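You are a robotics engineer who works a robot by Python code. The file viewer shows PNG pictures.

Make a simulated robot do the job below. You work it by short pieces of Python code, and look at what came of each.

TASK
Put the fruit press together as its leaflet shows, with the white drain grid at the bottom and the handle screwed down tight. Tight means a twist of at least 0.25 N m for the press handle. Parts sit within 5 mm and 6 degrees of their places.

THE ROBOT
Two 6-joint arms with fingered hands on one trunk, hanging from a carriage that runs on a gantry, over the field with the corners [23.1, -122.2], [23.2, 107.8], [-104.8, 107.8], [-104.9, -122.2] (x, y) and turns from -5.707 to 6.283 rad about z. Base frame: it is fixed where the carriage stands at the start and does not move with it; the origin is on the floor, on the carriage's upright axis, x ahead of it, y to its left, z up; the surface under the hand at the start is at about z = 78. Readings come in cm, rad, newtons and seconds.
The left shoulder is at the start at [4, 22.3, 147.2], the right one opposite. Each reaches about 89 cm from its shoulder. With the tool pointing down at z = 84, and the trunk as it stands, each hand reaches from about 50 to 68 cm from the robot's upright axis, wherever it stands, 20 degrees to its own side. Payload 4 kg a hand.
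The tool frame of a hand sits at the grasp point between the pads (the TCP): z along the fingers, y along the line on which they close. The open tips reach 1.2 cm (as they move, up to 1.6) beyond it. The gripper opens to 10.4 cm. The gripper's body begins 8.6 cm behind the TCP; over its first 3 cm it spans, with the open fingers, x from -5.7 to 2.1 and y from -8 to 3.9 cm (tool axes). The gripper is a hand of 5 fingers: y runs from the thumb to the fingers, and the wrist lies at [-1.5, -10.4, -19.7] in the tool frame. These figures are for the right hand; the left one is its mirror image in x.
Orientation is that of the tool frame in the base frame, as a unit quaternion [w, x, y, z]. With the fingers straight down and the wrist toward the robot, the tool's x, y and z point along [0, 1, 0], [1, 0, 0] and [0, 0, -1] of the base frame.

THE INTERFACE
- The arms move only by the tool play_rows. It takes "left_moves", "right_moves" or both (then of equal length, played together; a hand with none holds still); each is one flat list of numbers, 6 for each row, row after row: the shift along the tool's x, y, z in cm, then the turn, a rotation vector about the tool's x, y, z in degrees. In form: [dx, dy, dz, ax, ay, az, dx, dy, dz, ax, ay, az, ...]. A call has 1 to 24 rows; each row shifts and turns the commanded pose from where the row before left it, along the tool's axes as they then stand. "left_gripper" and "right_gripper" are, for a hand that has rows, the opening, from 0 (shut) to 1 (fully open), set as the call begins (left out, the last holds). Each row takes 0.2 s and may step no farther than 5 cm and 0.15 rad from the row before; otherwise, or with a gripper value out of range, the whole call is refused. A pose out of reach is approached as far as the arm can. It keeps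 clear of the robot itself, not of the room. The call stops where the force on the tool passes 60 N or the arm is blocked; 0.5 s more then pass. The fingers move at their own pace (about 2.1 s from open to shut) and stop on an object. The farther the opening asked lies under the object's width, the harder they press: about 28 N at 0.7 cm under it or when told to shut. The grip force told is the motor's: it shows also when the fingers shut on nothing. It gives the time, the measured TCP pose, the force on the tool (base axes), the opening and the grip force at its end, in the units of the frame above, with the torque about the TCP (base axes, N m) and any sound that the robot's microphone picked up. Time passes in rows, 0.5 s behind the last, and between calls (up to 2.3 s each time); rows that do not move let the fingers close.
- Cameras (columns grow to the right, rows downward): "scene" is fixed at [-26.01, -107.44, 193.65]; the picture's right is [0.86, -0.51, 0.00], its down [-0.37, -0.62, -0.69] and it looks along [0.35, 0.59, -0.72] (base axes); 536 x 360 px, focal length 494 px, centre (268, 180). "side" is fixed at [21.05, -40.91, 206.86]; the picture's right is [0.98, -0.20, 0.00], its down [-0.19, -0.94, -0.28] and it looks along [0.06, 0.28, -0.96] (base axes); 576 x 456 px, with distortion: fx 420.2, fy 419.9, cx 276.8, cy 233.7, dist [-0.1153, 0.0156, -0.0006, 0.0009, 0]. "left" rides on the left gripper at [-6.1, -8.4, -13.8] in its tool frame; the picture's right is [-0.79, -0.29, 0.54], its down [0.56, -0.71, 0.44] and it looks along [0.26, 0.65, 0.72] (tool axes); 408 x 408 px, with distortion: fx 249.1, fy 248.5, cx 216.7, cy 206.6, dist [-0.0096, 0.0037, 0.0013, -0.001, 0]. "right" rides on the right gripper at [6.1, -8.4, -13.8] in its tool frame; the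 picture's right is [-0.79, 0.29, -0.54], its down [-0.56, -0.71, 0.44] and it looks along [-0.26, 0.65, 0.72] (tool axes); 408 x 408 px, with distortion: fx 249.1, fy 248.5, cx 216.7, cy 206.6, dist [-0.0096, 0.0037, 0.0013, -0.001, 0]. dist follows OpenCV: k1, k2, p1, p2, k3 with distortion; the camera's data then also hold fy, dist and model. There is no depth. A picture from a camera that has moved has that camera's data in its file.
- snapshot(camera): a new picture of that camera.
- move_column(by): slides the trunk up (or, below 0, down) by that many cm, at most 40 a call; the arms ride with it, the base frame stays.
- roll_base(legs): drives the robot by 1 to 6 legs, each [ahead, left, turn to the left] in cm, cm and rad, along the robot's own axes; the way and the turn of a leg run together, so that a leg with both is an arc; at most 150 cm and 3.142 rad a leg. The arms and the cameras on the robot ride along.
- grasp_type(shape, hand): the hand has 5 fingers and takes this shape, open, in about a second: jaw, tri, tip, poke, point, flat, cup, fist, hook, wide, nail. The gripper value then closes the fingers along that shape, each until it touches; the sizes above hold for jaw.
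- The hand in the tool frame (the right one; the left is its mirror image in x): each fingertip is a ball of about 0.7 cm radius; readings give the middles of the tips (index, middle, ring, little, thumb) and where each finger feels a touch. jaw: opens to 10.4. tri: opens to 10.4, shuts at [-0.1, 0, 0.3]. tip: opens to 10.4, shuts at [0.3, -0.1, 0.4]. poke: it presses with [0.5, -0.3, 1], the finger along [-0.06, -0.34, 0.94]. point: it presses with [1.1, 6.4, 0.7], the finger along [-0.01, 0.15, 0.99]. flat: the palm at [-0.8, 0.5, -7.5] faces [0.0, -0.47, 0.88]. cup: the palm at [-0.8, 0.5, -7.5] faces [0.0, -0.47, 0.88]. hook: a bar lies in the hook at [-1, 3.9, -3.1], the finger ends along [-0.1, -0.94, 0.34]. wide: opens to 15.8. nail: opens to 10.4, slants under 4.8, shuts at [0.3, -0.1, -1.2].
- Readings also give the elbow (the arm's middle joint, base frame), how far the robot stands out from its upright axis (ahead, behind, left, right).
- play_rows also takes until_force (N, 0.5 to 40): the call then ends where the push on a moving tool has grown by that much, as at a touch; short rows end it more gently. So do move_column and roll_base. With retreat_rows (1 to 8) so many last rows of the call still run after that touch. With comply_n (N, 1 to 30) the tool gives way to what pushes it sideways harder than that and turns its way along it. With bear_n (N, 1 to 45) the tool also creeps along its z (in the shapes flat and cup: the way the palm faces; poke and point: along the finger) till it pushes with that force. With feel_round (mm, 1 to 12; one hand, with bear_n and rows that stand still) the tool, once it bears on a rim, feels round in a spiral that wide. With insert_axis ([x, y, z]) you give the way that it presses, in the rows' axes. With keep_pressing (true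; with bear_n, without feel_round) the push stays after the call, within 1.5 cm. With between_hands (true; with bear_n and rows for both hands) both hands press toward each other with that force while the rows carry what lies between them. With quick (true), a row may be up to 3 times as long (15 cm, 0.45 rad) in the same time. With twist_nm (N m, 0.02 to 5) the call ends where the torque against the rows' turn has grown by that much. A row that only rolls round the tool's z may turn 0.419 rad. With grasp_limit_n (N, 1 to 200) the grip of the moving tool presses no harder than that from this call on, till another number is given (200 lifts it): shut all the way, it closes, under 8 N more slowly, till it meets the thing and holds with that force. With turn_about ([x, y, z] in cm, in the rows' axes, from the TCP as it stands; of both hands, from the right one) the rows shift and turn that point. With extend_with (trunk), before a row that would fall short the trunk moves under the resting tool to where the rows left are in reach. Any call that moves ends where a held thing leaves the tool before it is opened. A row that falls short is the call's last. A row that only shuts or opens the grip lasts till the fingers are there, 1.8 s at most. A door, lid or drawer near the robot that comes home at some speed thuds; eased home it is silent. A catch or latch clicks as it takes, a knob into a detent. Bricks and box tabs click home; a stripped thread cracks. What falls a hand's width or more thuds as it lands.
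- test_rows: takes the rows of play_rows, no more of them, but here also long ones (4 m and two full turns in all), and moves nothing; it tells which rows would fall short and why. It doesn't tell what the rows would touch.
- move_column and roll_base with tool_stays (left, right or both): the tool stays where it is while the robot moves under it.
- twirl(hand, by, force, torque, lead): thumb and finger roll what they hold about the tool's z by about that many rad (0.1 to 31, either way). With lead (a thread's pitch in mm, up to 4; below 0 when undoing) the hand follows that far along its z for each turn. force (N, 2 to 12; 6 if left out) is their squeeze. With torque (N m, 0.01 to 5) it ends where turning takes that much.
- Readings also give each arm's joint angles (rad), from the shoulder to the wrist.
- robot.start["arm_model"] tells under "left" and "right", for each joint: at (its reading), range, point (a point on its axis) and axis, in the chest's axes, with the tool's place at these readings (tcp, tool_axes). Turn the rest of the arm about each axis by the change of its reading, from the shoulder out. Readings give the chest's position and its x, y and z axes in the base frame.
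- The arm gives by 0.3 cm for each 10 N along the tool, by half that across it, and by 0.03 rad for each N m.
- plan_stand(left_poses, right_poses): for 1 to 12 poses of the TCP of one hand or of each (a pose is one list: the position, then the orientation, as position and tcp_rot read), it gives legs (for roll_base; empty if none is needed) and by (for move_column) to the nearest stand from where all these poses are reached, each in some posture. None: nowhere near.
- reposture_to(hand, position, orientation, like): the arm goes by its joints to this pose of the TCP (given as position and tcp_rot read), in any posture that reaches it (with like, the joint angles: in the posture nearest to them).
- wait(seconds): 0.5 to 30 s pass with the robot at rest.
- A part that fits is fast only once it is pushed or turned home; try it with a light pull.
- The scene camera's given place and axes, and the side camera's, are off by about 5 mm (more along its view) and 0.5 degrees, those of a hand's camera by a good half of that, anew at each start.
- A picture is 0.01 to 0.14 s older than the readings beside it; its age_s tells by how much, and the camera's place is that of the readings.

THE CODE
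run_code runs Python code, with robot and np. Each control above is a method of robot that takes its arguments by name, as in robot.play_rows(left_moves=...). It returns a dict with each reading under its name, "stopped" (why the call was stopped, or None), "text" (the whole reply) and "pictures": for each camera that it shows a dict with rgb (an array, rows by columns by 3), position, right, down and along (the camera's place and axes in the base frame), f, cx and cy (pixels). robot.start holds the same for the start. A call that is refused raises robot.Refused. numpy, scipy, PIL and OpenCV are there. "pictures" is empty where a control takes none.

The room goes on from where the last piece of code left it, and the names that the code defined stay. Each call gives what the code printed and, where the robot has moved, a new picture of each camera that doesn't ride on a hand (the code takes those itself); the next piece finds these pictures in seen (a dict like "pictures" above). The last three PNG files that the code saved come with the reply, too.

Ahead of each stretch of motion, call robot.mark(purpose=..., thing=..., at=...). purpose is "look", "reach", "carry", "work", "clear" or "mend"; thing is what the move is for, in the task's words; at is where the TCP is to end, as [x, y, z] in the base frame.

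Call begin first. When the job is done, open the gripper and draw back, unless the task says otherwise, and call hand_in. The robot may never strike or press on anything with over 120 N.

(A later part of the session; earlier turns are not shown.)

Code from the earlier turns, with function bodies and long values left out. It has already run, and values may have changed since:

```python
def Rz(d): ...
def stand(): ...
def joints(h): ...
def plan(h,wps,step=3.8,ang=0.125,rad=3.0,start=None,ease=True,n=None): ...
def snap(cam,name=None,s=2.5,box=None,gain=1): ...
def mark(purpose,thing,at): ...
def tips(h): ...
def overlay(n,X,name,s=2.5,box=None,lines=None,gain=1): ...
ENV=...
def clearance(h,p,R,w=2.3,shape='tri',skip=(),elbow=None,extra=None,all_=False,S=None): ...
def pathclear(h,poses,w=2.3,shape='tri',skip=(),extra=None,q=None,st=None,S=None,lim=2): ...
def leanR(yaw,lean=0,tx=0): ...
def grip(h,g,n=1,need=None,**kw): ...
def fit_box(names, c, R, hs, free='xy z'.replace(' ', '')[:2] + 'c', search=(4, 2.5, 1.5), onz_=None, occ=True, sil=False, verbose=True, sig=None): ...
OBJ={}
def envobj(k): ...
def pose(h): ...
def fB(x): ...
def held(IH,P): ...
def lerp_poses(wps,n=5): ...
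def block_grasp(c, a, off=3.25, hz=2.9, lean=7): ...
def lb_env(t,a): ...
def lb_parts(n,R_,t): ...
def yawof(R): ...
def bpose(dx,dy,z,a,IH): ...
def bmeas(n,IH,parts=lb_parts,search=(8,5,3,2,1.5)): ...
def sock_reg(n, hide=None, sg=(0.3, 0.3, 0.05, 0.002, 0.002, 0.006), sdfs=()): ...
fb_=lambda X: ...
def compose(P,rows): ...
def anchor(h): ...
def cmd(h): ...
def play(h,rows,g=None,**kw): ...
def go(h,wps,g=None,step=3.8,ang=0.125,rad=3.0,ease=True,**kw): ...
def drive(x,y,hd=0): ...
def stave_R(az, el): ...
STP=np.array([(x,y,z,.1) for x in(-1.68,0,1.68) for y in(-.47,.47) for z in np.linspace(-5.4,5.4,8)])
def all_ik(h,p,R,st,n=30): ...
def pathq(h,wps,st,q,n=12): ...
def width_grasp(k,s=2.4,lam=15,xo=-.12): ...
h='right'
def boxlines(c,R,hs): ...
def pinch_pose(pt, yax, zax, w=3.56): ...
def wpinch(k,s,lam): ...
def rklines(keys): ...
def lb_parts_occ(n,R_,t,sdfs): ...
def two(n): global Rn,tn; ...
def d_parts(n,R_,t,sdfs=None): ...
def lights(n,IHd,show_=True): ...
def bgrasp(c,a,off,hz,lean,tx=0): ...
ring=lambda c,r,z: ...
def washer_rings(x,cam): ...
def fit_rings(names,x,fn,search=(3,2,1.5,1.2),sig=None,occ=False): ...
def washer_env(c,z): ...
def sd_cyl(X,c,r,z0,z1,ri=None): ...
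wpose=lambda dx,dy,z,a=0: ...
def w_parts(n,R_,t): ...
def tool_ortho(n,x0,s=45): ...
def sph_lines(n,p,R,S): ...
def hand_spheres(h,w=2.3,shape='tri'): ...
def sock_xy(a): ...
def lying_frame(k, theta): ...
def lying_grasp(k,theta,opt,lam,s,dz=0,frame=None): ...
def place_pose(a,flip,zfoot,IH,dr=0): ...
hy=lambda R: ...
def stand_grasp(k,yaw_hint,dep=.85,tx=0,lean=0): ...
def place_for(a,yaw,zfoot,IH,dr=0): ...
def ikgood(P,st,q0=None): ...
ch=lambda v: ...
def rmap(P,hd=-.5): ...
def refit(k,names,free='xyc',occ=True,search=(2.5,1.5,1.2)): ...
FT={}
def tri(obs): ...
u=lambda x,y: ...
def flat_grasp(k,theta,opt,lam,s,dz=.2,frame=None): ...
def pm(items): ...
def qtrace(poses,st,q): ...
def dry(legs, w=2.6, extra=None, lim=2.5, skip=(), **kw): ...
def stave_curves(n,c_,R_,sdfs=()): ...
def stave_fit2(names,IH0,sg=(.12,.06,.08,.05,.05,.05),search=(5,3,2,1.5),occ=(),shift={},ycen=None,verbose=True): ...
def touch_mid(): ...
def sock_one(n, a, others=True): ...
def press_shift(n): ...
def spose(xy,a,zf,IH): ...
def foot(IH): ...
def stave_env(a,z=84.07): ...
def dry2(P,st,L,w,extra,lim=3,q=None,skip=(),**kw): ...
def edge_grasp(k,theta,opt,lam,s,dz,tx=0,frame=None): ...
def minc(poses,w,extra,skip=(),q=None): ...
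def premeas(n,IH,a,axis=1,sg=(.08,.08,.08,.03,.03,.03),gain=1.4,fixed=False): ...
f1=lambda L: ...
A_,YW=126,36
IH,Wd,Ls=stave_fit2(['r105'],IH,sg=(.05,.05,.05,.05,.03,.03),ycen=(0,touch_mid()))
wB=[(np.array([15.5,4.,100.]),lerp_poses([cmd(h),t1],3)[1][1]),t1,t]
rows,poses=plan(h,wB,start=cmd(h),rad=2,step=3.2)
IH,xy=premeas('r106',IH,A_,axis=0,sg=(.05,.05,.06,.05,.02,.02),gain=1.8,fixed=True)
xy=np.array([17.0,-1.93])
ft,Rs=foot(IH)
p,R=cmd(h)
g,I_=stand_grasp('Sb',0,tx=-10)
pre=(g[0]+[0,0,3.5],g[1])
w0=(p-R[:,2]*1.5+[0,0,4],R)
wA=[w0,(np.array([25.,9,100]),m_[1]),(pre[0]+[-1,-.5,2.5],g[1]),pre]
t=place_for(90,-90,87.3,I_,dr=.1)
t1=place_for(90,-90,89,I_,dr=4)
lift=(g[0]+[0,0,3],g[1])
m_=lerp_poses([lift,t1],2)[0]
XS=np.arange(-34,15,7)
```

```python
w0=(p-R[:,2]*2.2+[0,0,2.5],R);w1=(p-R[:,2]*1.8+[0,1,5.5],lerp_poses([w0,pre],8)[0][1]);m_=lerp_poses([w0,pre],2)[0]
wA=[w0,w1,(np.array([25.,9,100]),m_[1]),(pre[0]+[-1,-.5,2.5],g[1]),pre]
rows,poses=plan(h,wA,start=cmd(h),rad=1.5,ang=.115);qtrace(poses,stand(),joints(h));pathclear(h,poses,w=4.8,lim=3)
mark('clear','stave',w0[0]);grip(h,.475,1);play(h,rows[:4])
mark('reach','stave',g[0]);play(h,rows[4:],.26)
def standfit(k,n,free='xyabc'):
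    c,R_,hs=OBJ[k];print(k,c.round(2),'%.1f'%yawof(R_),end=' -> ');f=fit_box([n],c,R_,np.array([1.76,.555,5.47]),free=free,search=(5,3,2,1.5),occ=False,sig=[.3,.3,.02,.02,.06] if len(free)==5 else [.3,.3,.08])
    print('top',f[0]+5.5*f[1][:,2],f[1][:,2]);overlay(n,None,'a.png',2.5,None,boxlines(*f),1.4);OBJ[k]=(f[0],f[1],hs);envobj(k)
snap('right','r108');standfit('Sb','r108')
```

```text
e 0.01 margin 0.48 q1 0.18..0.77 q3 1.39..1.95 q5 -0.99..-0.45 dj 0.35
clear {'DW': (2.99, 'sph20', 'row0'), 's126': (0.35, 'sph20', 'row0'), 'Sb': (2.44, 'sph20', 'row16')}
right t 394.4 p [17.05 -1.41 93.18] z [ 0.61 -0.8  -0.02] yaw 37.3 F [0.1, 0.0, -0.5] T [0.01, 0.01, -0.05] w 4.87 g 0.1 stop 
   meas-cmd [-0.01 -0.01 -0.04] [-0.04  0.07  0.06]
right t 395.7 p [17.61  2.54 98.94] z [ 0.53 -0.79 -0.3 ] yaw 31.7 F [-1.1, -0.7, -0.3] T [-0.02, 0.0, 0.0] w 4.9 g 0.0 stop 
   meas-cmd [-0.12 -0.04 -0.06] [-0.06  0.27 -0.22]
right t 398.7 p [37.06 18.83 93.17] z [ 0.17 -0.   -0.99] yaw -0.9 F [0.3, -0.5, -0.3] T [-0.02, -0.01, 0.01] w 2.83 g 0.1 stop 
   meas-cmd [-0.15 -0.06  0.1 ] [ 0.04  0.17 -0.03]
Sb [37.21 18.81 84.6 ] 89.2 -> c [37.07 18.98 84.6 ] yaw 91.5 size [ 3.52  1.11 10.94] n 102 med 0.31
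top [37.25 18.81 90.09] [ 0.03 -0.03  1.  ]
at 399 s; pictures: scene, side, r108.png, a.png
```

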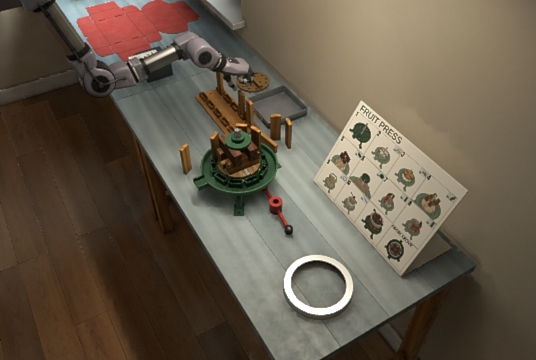

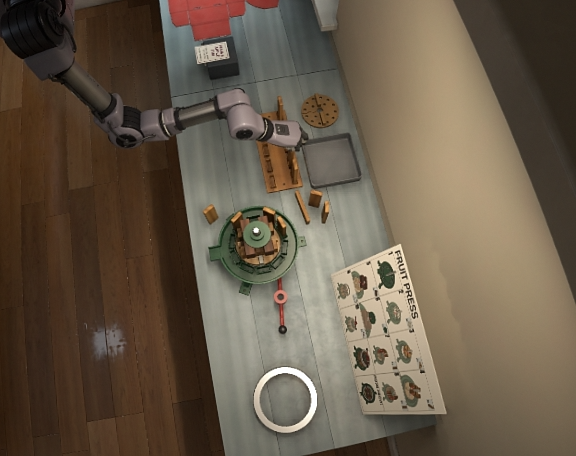

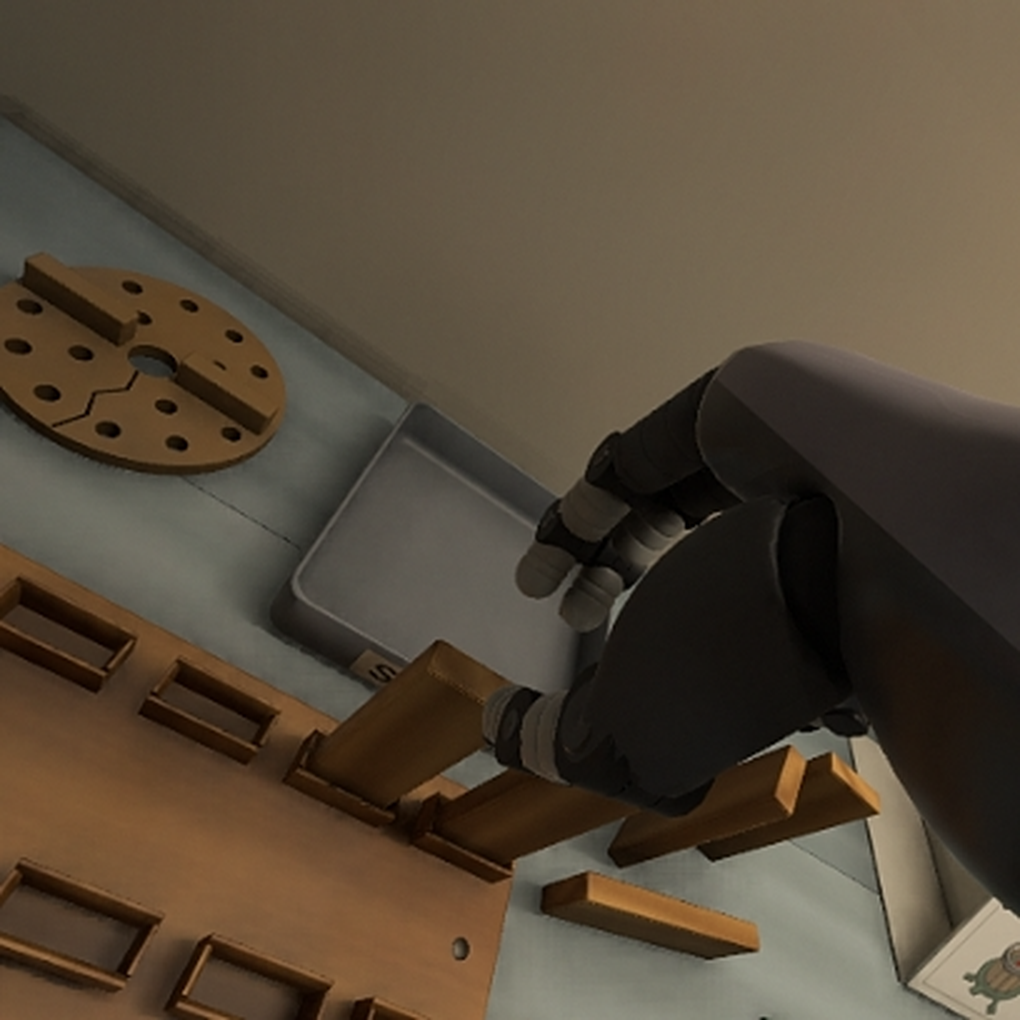

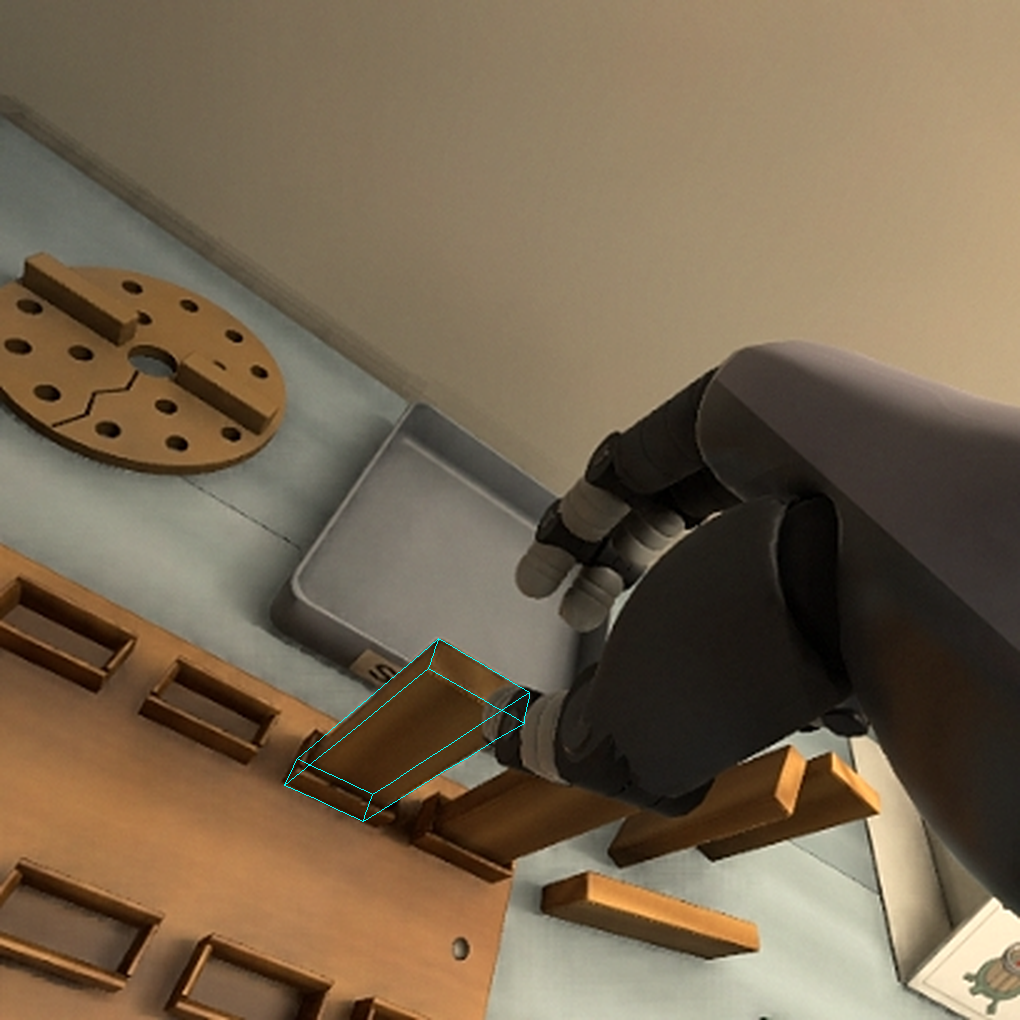

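```python
def take_standing(k,yaw,tx,n,top=None,a=None,dep=.85,lim=18):
    global IH,Wd
    c,R_,hs=OBJ[k]
    if top is not None: OBJ[k]=(np.array(top,float)-[0,0,5.5],Rz(a),hs)
    g,I_=stand_grasp(k,yaw,dep=dep,tx=tx);c,R_,hs=OBJ[k]
    go(h,[(g[0]+[0,0,1.7],g[1]),g],step=1.3,rad=1);d=(tips(h)[[0,1,4]]-c)@R_;print(d.round(2).tolist())
    r=grip(h,0,3,need=10,grasp_limit_n=lim);print(((tips(h)[[0,1,4]]-c)@R_).round(2).tolist())
    p,R=pose(h);IH=(R.T@R_,R.T@(c-p));ENV.pop(k,None)
    snap('right',n);IH,Wd,Ls=stave_fit2([n],IH,sg=(.1,.15,.08,.03,.02,.05),ycen=(1,touch_mid()),occ=('rackE',));overlay(n,None,'a.png',2.5,None,Ls,1.4)
take_standing('Sb',0,-10,'r109',top=[37.24,18.83,90.1],a=90)
A_,YW=90,-90;p,R=cmd(h)
t=place_for(A_,YW,87.3,IH,dr=.1);t1=place_for(A_,YW,89,IH,dr=3.5);lift=(p+[0,0,3],R);m_=lerp_poses([lift,t1],2)[0]
wA=[lift,(np.array([30.,14,98]),m_[1]),t1,t]
rows,poses=plan(h,wA,start=cmd(h),rad=1.5,step=3.3);qtrace(poses,stand(),joints(h));print(minc(poses,.6,held(IH,STP)))
```

```text
n 5 err 0.01 margin 0.57 maxstep 0.03 min|q5| 0.82 elbow 1.46 q [ 0.18  0.17  0.    1.46  0.19 -0.82 -0.03]
right t 400.1 p [37.14 19.1  89.73] z [ 0.17 -0.   -0.99] yaw -0.1 F [0.2, -0.1, -0.5] T [0.04, -0.01, 0.0] w 2.83 g 0.0 stop 
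   meas-cmd [-0.11  0.17  0.1 ] [-0.09  0.22 -0.1 ]
[[0.99, -2.04, 5.07], [-0.84, -1.88, 5.17], [0.3, 2.02, 4.57]]
right t 402.0 p [37.13 19.1  89.73] z [ 0.17 -0.   -0.99] yaw -0.1 F [-0.3, 0.0, -0.4] T [0.01, 0.01, 0.01] w 0.57 g 18.5 stop 
    right_touch: [[0.54, 0.52, 0.41], [-1.02, 0.5, 0.23], -, -, [0.03, -0.89, 0.35]]
   meas-cmd [-0.09  0.12  0.07] [-0.07  0.17 -0.06]
[[0.85, -0.82, 4.91], [-0.74, -0.78, 4.85], [0.32, 1.22, 4.73]]
in hand dx [-0.01 -0.2  -0.01] deg [-1.42  0.32 -1.56] | axis [-0.03 -0.    1.  ] foot [37.3  18.83 79.08] +- [0.14 0.08 0.08] yaw 91.6 n 127
   e 0.00 margin 0.25 q1 0.09..0.37 q3 1.52..1.75 q5 -1.76..-0.87 dj 0.15
clear {'rack': (1.75, 'sph49', 'row0'), 'rackE': (0.35, 'sph49', 'row0'), 'Sa': (1.16, 'sph41', 'row2'), 'sockets': (1.0, 'sph41', 'row16'), 'plateA': (1.26, 'sph57', 'row16'), 'rib': (1.34, 'sph57', 'row16'), 'plateB': (1.13, 'sph57', 'row16'), 's54': (1.19, 'sph73', 'row16'), 's126': (1.19, 'sph41', 'row16'), 'spindle': (2.41, 'sph6', 'row16'), 'DE': (2.31, 'sph75', 'row16'), 'DW': (2.21, 'sph43', 'row16'), 'washer': (2.37, 'sph5', 'row16')}
0.35
at 402 s; pictures: scene, side, r109.png, a.png
```

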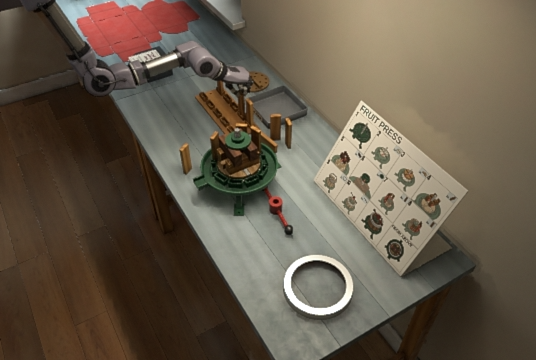

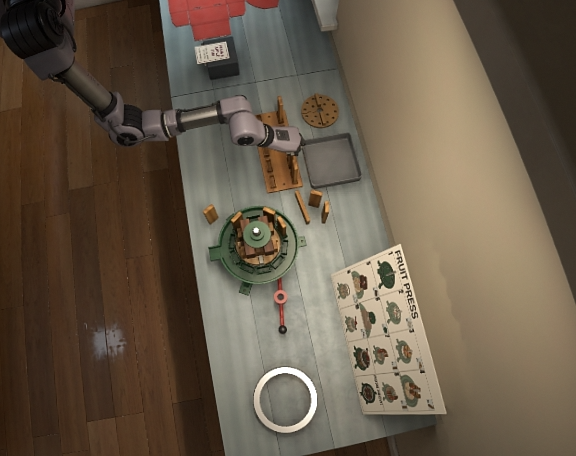

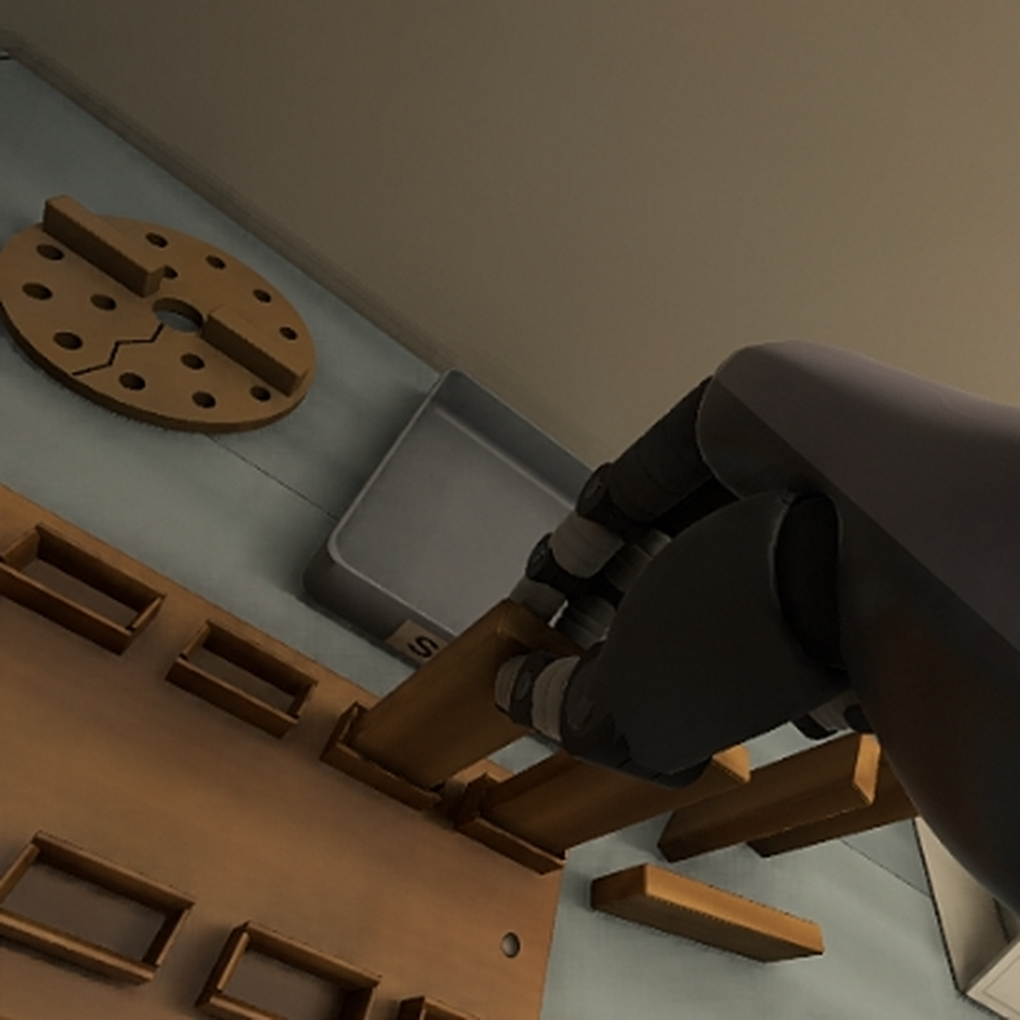

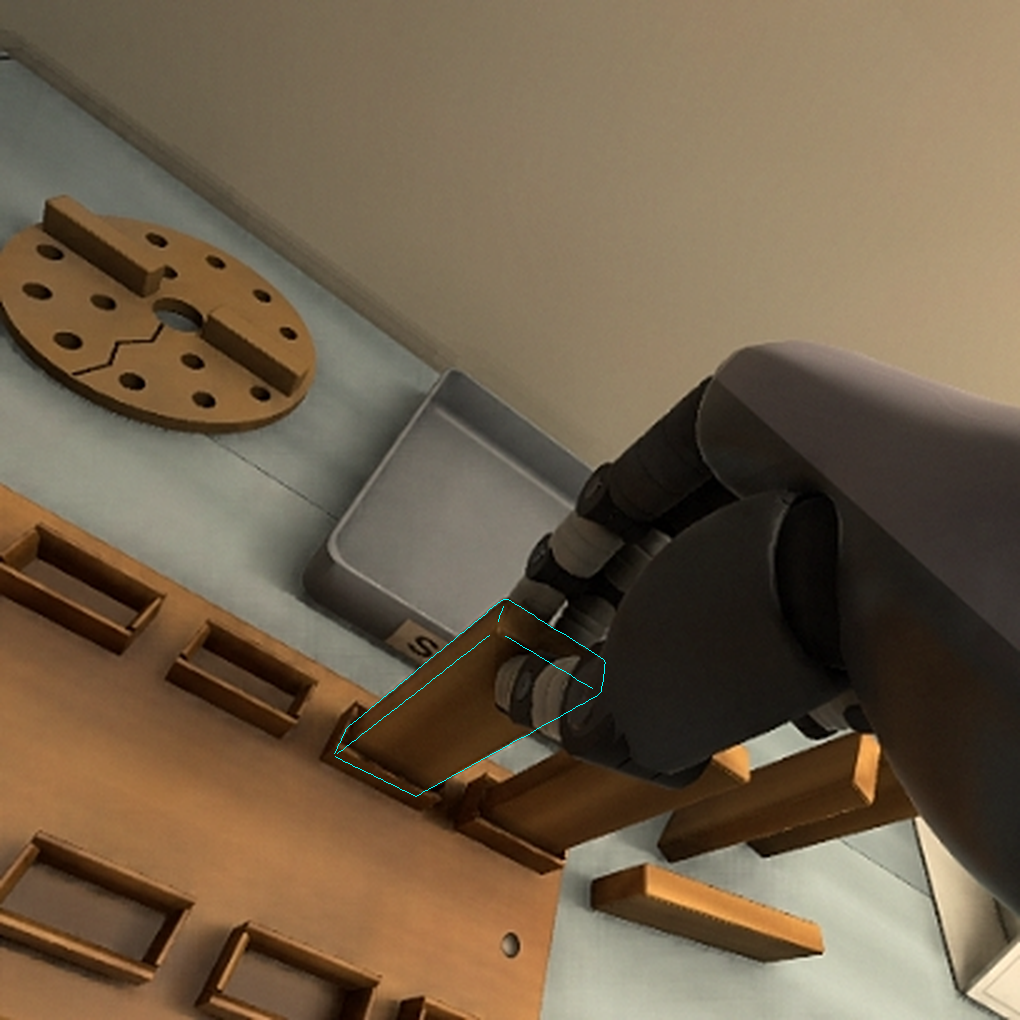

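```python
mark('carry','stave',place_for(A_,YW,85.4,IH)[0]);play(h,rows)
IH,xy=premeas('r110',IH,A_,axis=1,sg=(.05,.05,.06,.04,.03,.03),gain=1.6)
```

```text
right t 406.0 p [21.8  -0.36 97.96] z [-0.01 -0.14 -0.99] yaw -91.6 F [-0.1, 0.8, -0.1] T [0.0, 0.0, 0.0] w 0.57 g 17.6 stop 
    right_touch: [[0.6, 0.41, 0.38], [-1.03, 0.45, 0.39], -, -, [0.01, -0.72, 0.31]]
   meas-cmd [-0.07  0.01  0.01] [ 0.1  -0.02  0.06]
in hand dx [0. 0. 0.] deg [-0.84 -0.39  2.09] | axis [0.   0.01 1.  ] foot [21.51 -0.39 87.31] +- [0.03 0.03 0.05] yaw -2.1 n 183
shift [ 0.06 -0.1  -0.07] deg [-0.04  0.01  0.09] n 147
socket [21.65 -0.47] [ 0.06 -0.1  -0.07] foot-socket radial, tangential [0.09 0.14]
at 406 s; pictures: scene, side, r110.png, a.png
```

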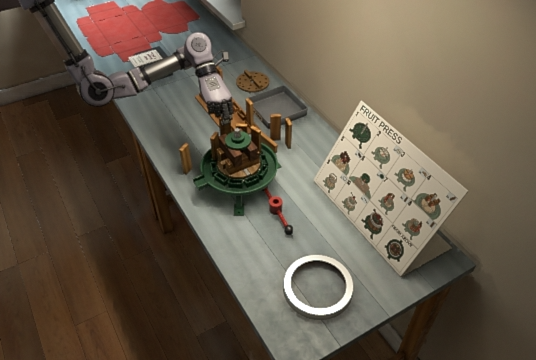

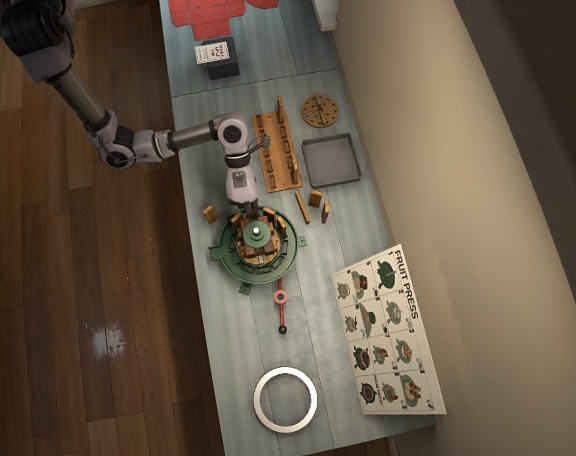

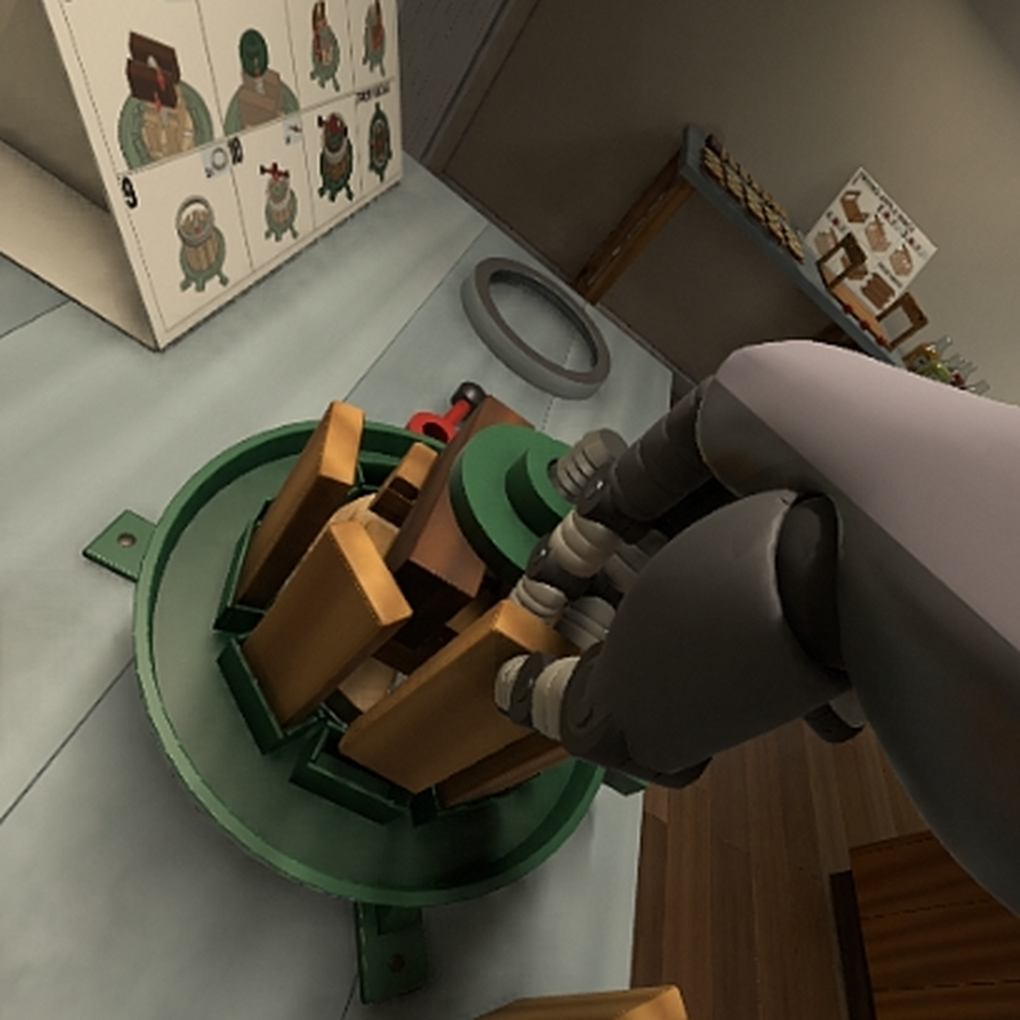

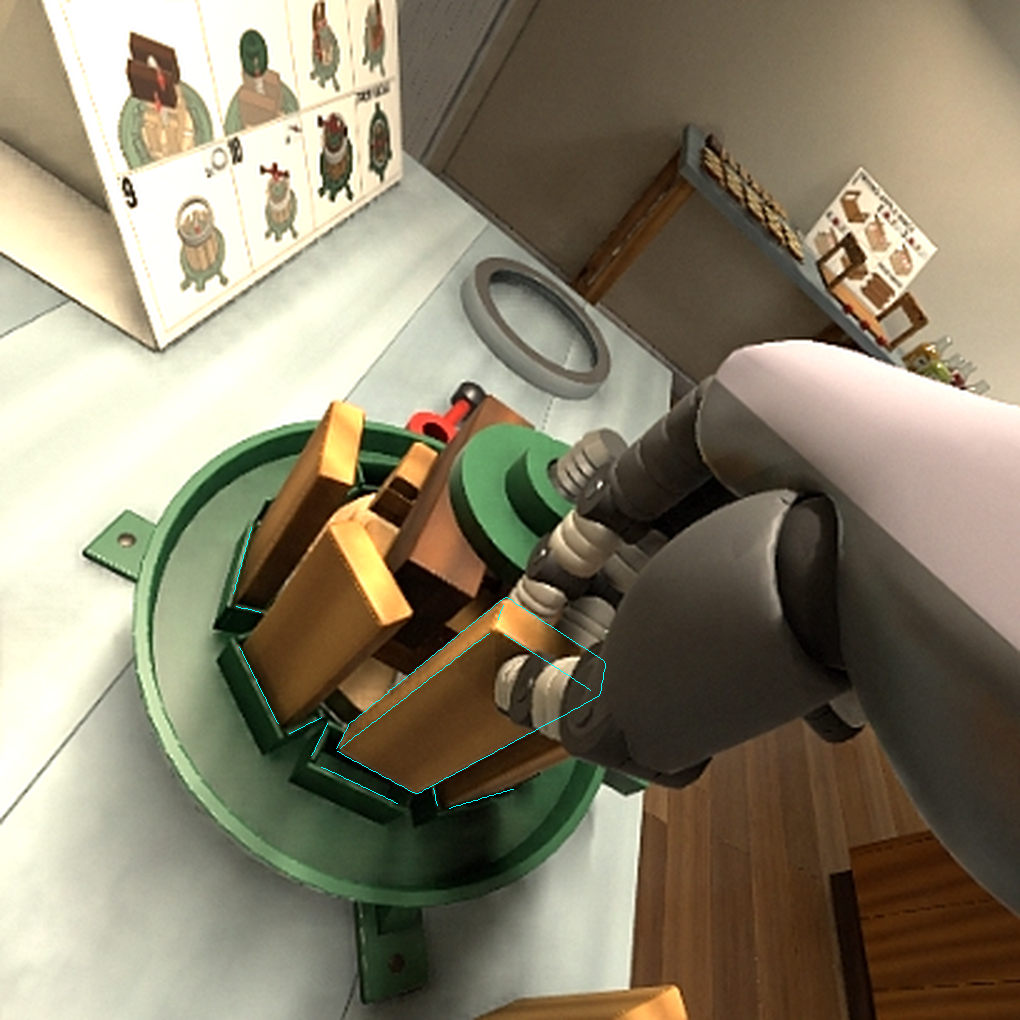

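```python
def put_in(xy,A_,IH,need=.35,wopen=2.):
    for zf in np.arange(83.9,85.75,.1):
        P_=spose(xy,A_,zf,IH);c_=min(clearance(h,*P_,w=w_)[0] for w_ in(.6,wopen))
        if c_>=need: break
    print('release at foot z %.1f clearance %.2f'%(zf,c_),clearance(h,*P_,w=wopen,all_=1.))
    r=go(h,[spose(xy,A_,86.65,IH),P_],step=.35,ang=.03,rad=0,ease=False,until_force=3)
    ft,Rs=foot(IH);print('foot',ft,'err',ft[:2]-xy,'yaw %.1f'%yawof(Rs),Rs[:,2]);return ft,r
ft,r=put_in(xy*.7+sock_xy(A_)*.3,A_,IH);snap('right','r111')
```

```text
release at foot z 85.3 clearance 0.37 {'DE': (0.47, 0), 'DW': (0.53, 4), 'washer': (0.37, 5)}
n 6 err 0.01 margin 0.32 maxstep 0.02 min|q5| 1.63 elbow 1.57 q [ 0.09  0.37  0.    1.57 -0.4  -1.63  1.49]
right t 407.6 p [21.92 -0.58 96.03] z [ 0.   -0.13 -0.99] yaw -89.4 F [0.7, 0.2, -0.5] T [0.01, 0.01, 0.03] w 0.57 g 18.1 stop 
    right_touch: [[0.54, 0.43, 0.41], [-0.96, 0.32, 0.25], -, -, [0.04, -0.79, 0.32]]
   meas-cmd [ 0.01 -0.03  0.07] [-0.03 -0.21  0.17]
foot [21.68 -0.48 85.37] err [ 0.05 -0.04] yaw 0.2 [-0.  0.  1.]
at 408 s; pictures: scene, side, r111.png
```

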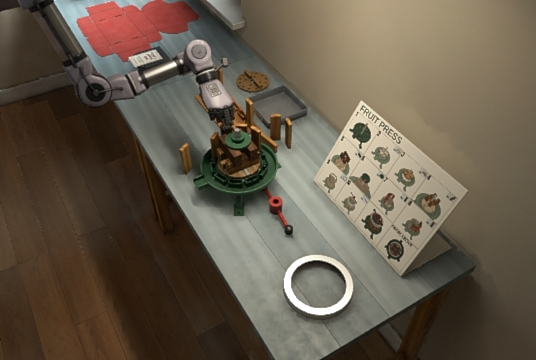

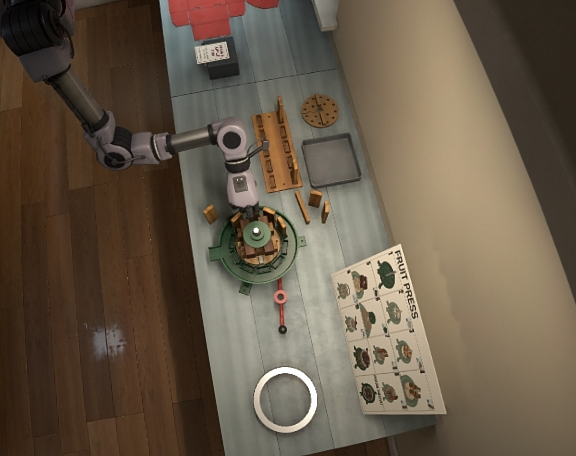

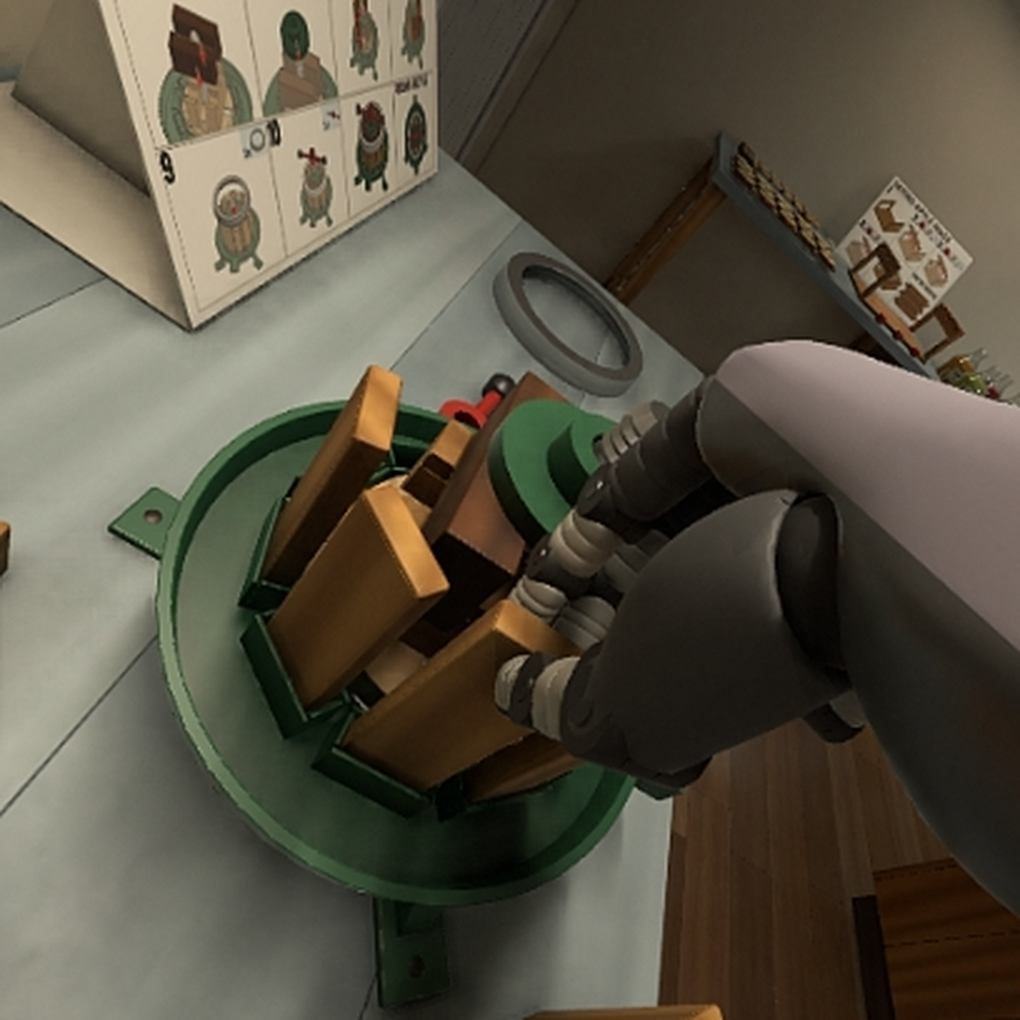

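```python
print(pose('right')); print(stand()); print(joints('right'))
print(list(ENV.keys())); print(OBJ.keys())
print(IH)
```

```text
(array([21.92, -0.58, 96.03]), array([[ 1.  ,  0.01,  0.  ],
       [ 0.01, -0.99, -0.13],
       [ 0.  ,  0.13, -0.99]]))
(-20.06, 53.0, 141.19, -0.3380411767591411)
[ 0.09  0.37  0.    1.58 -0.41 -1.63  1.49]
['table', 'wall', 'tray', 'rim', 'sockets', 'spout', 'spindle', 'hoop', 'leaflet', 'leg0', 'foot0', 'leg120', 'foot120', 'leg240', 'foot240', 'Sd', 'Se', 'Sc', 'E1', 'rack', 'rackW', 'rackE', 'scrap', 'box', 'Sa', 'handle', 'plateA', 'rib', 'plateB', 'LN', 'L2', 'LS', 'DE', 'DW', 'washer', 's54', 's18', 's126']
dict_keys(['Sd', 'Se', 'Sa', 'Sb', 'Sc', 'E1', 'E2', 'F1', 'F2', 'D1', 'D2', 'B2', 'L2'])
(array([[ 1.  ,  0.01, -0.  ],
       [ 0.01, -0.99,  0.13],
       [-0.  , -0.13, -0.99]]), array([-0.27, -0.78,  5.09]))
at 408 s; pictures: none, as the robot has not moved
```

```python
h='right'
p,R=pose(h)
mark('clear','stave',p+[0,0,4])
r=grip(h,.185,1)
print(r['text'][-600:])
snap('right','r112')
ENV['s90']=stave_env(90)
g,I_=stand_grasp('L2',0,tx=-10);print(g[0],hy(g[1]))
print(OBJ['L2'])
p,R=cmd(h)
dry([[(p+[0,0,3.2],R)]],w=2.0,lim=1.5)
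```

```text
right t 409.1 p [21.92 -0.6  96.05] z [ 0.   -0.13 -0.99] yaw -89.4 F [-0.2, -0.7, -0.5] T [0.0, -0.01, 0.03] w 1.84 g 0.1 stop 
   meas-cmd [ 0.01 -0.04  0.08] [-0.04 -0.18  0.1 ]
1, 0.03]
right_width: 1.84
right_gripper_force: 0.1
right_shape: tri
right_fingertips: [[0.7, 1.63, 0.48], [-0.96, 1.59, 0.33], [-2.63, -0.71, -5.56], [-4.26, -0.98, -6.18], [-0.01, -1.72, 0.31]]
right_joint angles: [0.087, 0.374, 0.0, 1.585, -0.405, -1.632, 1.494]
right_elbow: [-10.6, 17.87, 109.5]
right joints allow a turn about the tool's z of: [0.873, -3.491]
trunk travel left (down, up): [-66.5, 13.5]
robot x, y, heading: [-20.24, 52.77, -0.006]
stands out: [49.8, 9.4, 56.0, 58.4]
chest position: [-20.06, 53.0, 141.19]
chest axes: [[1.0, -0.0059, 0.0], [0.0059, 1.0, 0.0], [0.0, 0.0, 1.0]]
[37.32 36.45 89.64] -0.5560230662502476
(array([37.25, 36.29, 84.6 ]), array([[ 0.01, -1.  ,  0.01],
       [ 1.  ,  0.01,  0.01],
       [-0.01,  0.01,  1.  ]]), array([1.78, 0.57, 5.49]))
1 rows clear {}
   e 0.00 margin 0.29 q1 0.40..0.40 q3 1.66..1.66 q5 -1.72..-1.72 dj 0.00
at 409 s; pictures: scene, side, r112.png
```

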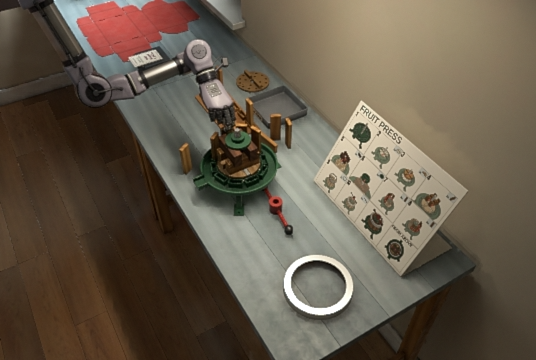

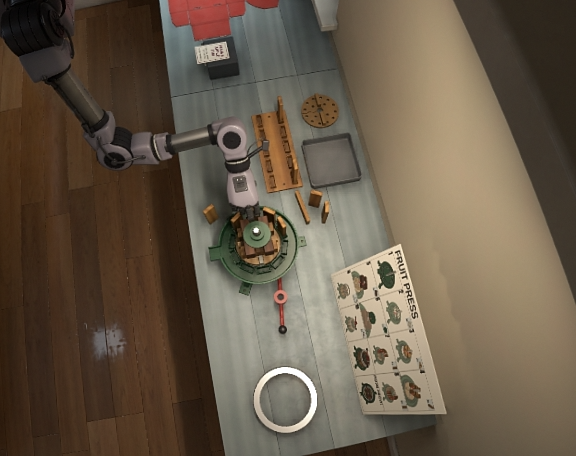

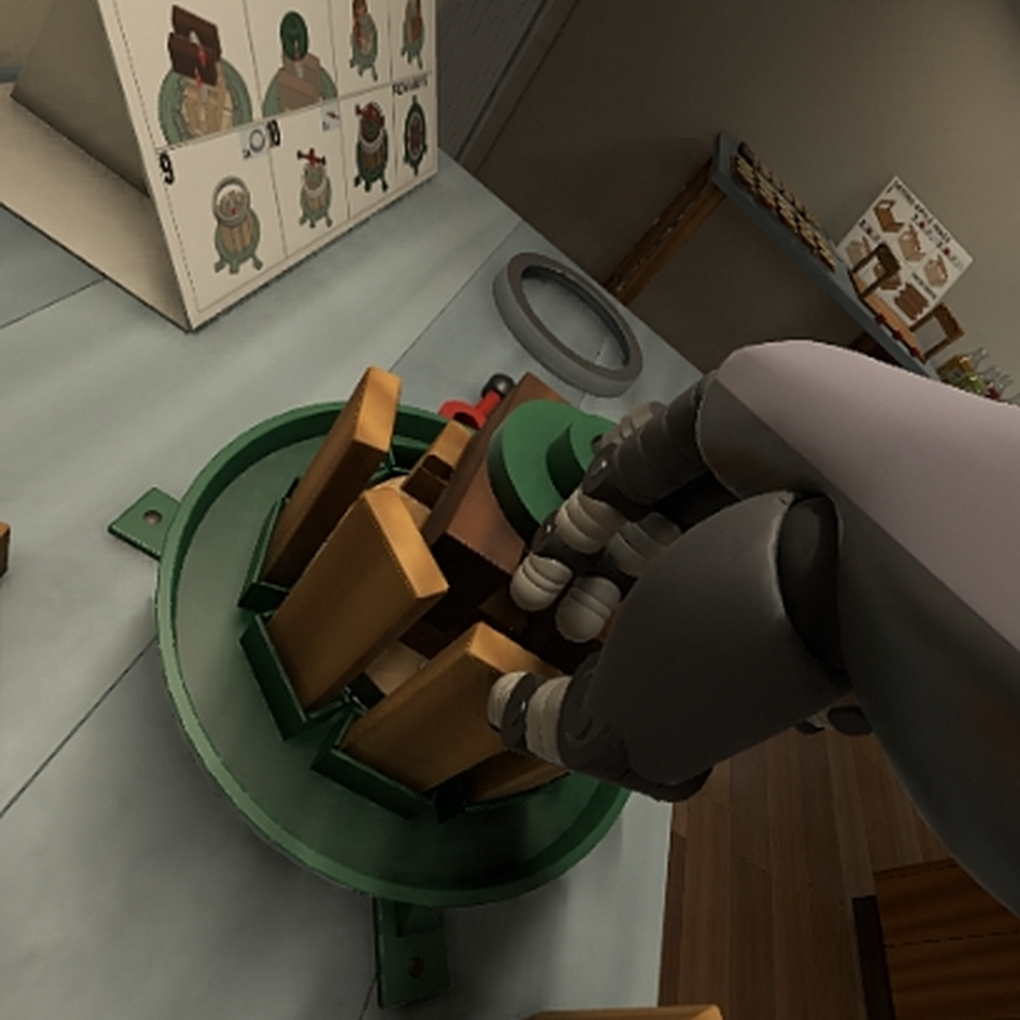

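```python
p,R=cmd(h)
g,I_=stand_grasp('L2',0,tx=-10)
st=stand();off=np.r_[-15-st[0],75-st[1],0]
pre=(g[0]+[0,0,3.5],g[1])
mid=(pre[0]-off+[0,0,2.5],pre[1])
print(mid[0])
L1=[(p+[0,0,3.5],R),(p+[2,4,4.5],leanR(-70,0,-8)),mid]
dry([L1,('drive',-15,75),[pre,g]],w=2.7,lim=2.5)
```

```text
[32.26 14.45 95.64]
15 rows clear {'spindle': (1.79, 'sph6', 'row0'), 'DE': (2.23, 'sph0', 'row0'), 'DW': (2.27, 'sph4', 'row0'), 'washer': (1.95, 'sph5', 'row0'), 's90': (1.83, 'sph20', 'row0')}
   e 0.00 margin 0.32 q1 0.34..0.39 q3 1.63..1.85 q5 -1.68..-0.96 dj 0.14
drive {} -> [37.3 36.5 95.6]
4 rows clear {'L2': (0.56, 'sph20', 'row3')}
   e 0.01 margin 0.71 q1 0.31..0.35 q3 1.60..1.74 q5 -0.93..-0.80 dj 0.07
at 409 s; pictures: none, as the robot has not moved
```

```python
mark('reach','stave',g[0])
go(h,L1,rad=2)
drive(-15,75)
go(h,[pre],g=.26,rad=1)
snap('right','r113');standfit('L2','r113')
```

```text
n 15 err 0.00 margin 0.32 maxstep 0.14 min|q5| 0.96 elbow 1.63 q [ 0.02  0.37  0.    1.77  0.31 -0.96  0.09]
right t 412.6 p [32.2  14.38 95.72] z [ 0.18 -0.   -0.98] yaw -0.4 F [0.0, -0.8, 1.0] T [0.04, 0.0, 0.01] w 1.84 g 0.1 stop 
   meas-cmd [-0.05 -0.07  0.08] [-0.03 -0.1   0.11]
stand (-14.88, 75.47, 141.12, -0.1088618500778896) None
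n 1 err 0.00 margin 0.76 maxstep 0.08 min|q5| 0.89 elbow 1.71 q [ 0.01  0.36  0.    1.71  0.31 -0.89  0.07]
right t 415.3 p [37.13 36.49 92.95] z [ 0.17 -0.   -0.99] yaw -0.8 F [0.6, -0.1, -0.1] T [-0.01, 0.01, -0.01] w 2.74 g 0.0 stop 
   meas-cmd [-0.19  0.04 -0.19] [-0.06  0.12 -0.27]
L2 [37.25 36.29 84.6 ] 89.4 -> c [37.38 36.16 84.6 ] yaw 89.7 size [ 3.52  1.11 10.94] n 103 med 0.29
top [37.13 36.29 90.09] [-0.05  0.02  1.  ]
at 415 s; pictures: scene, side, r113.png, a.png
```

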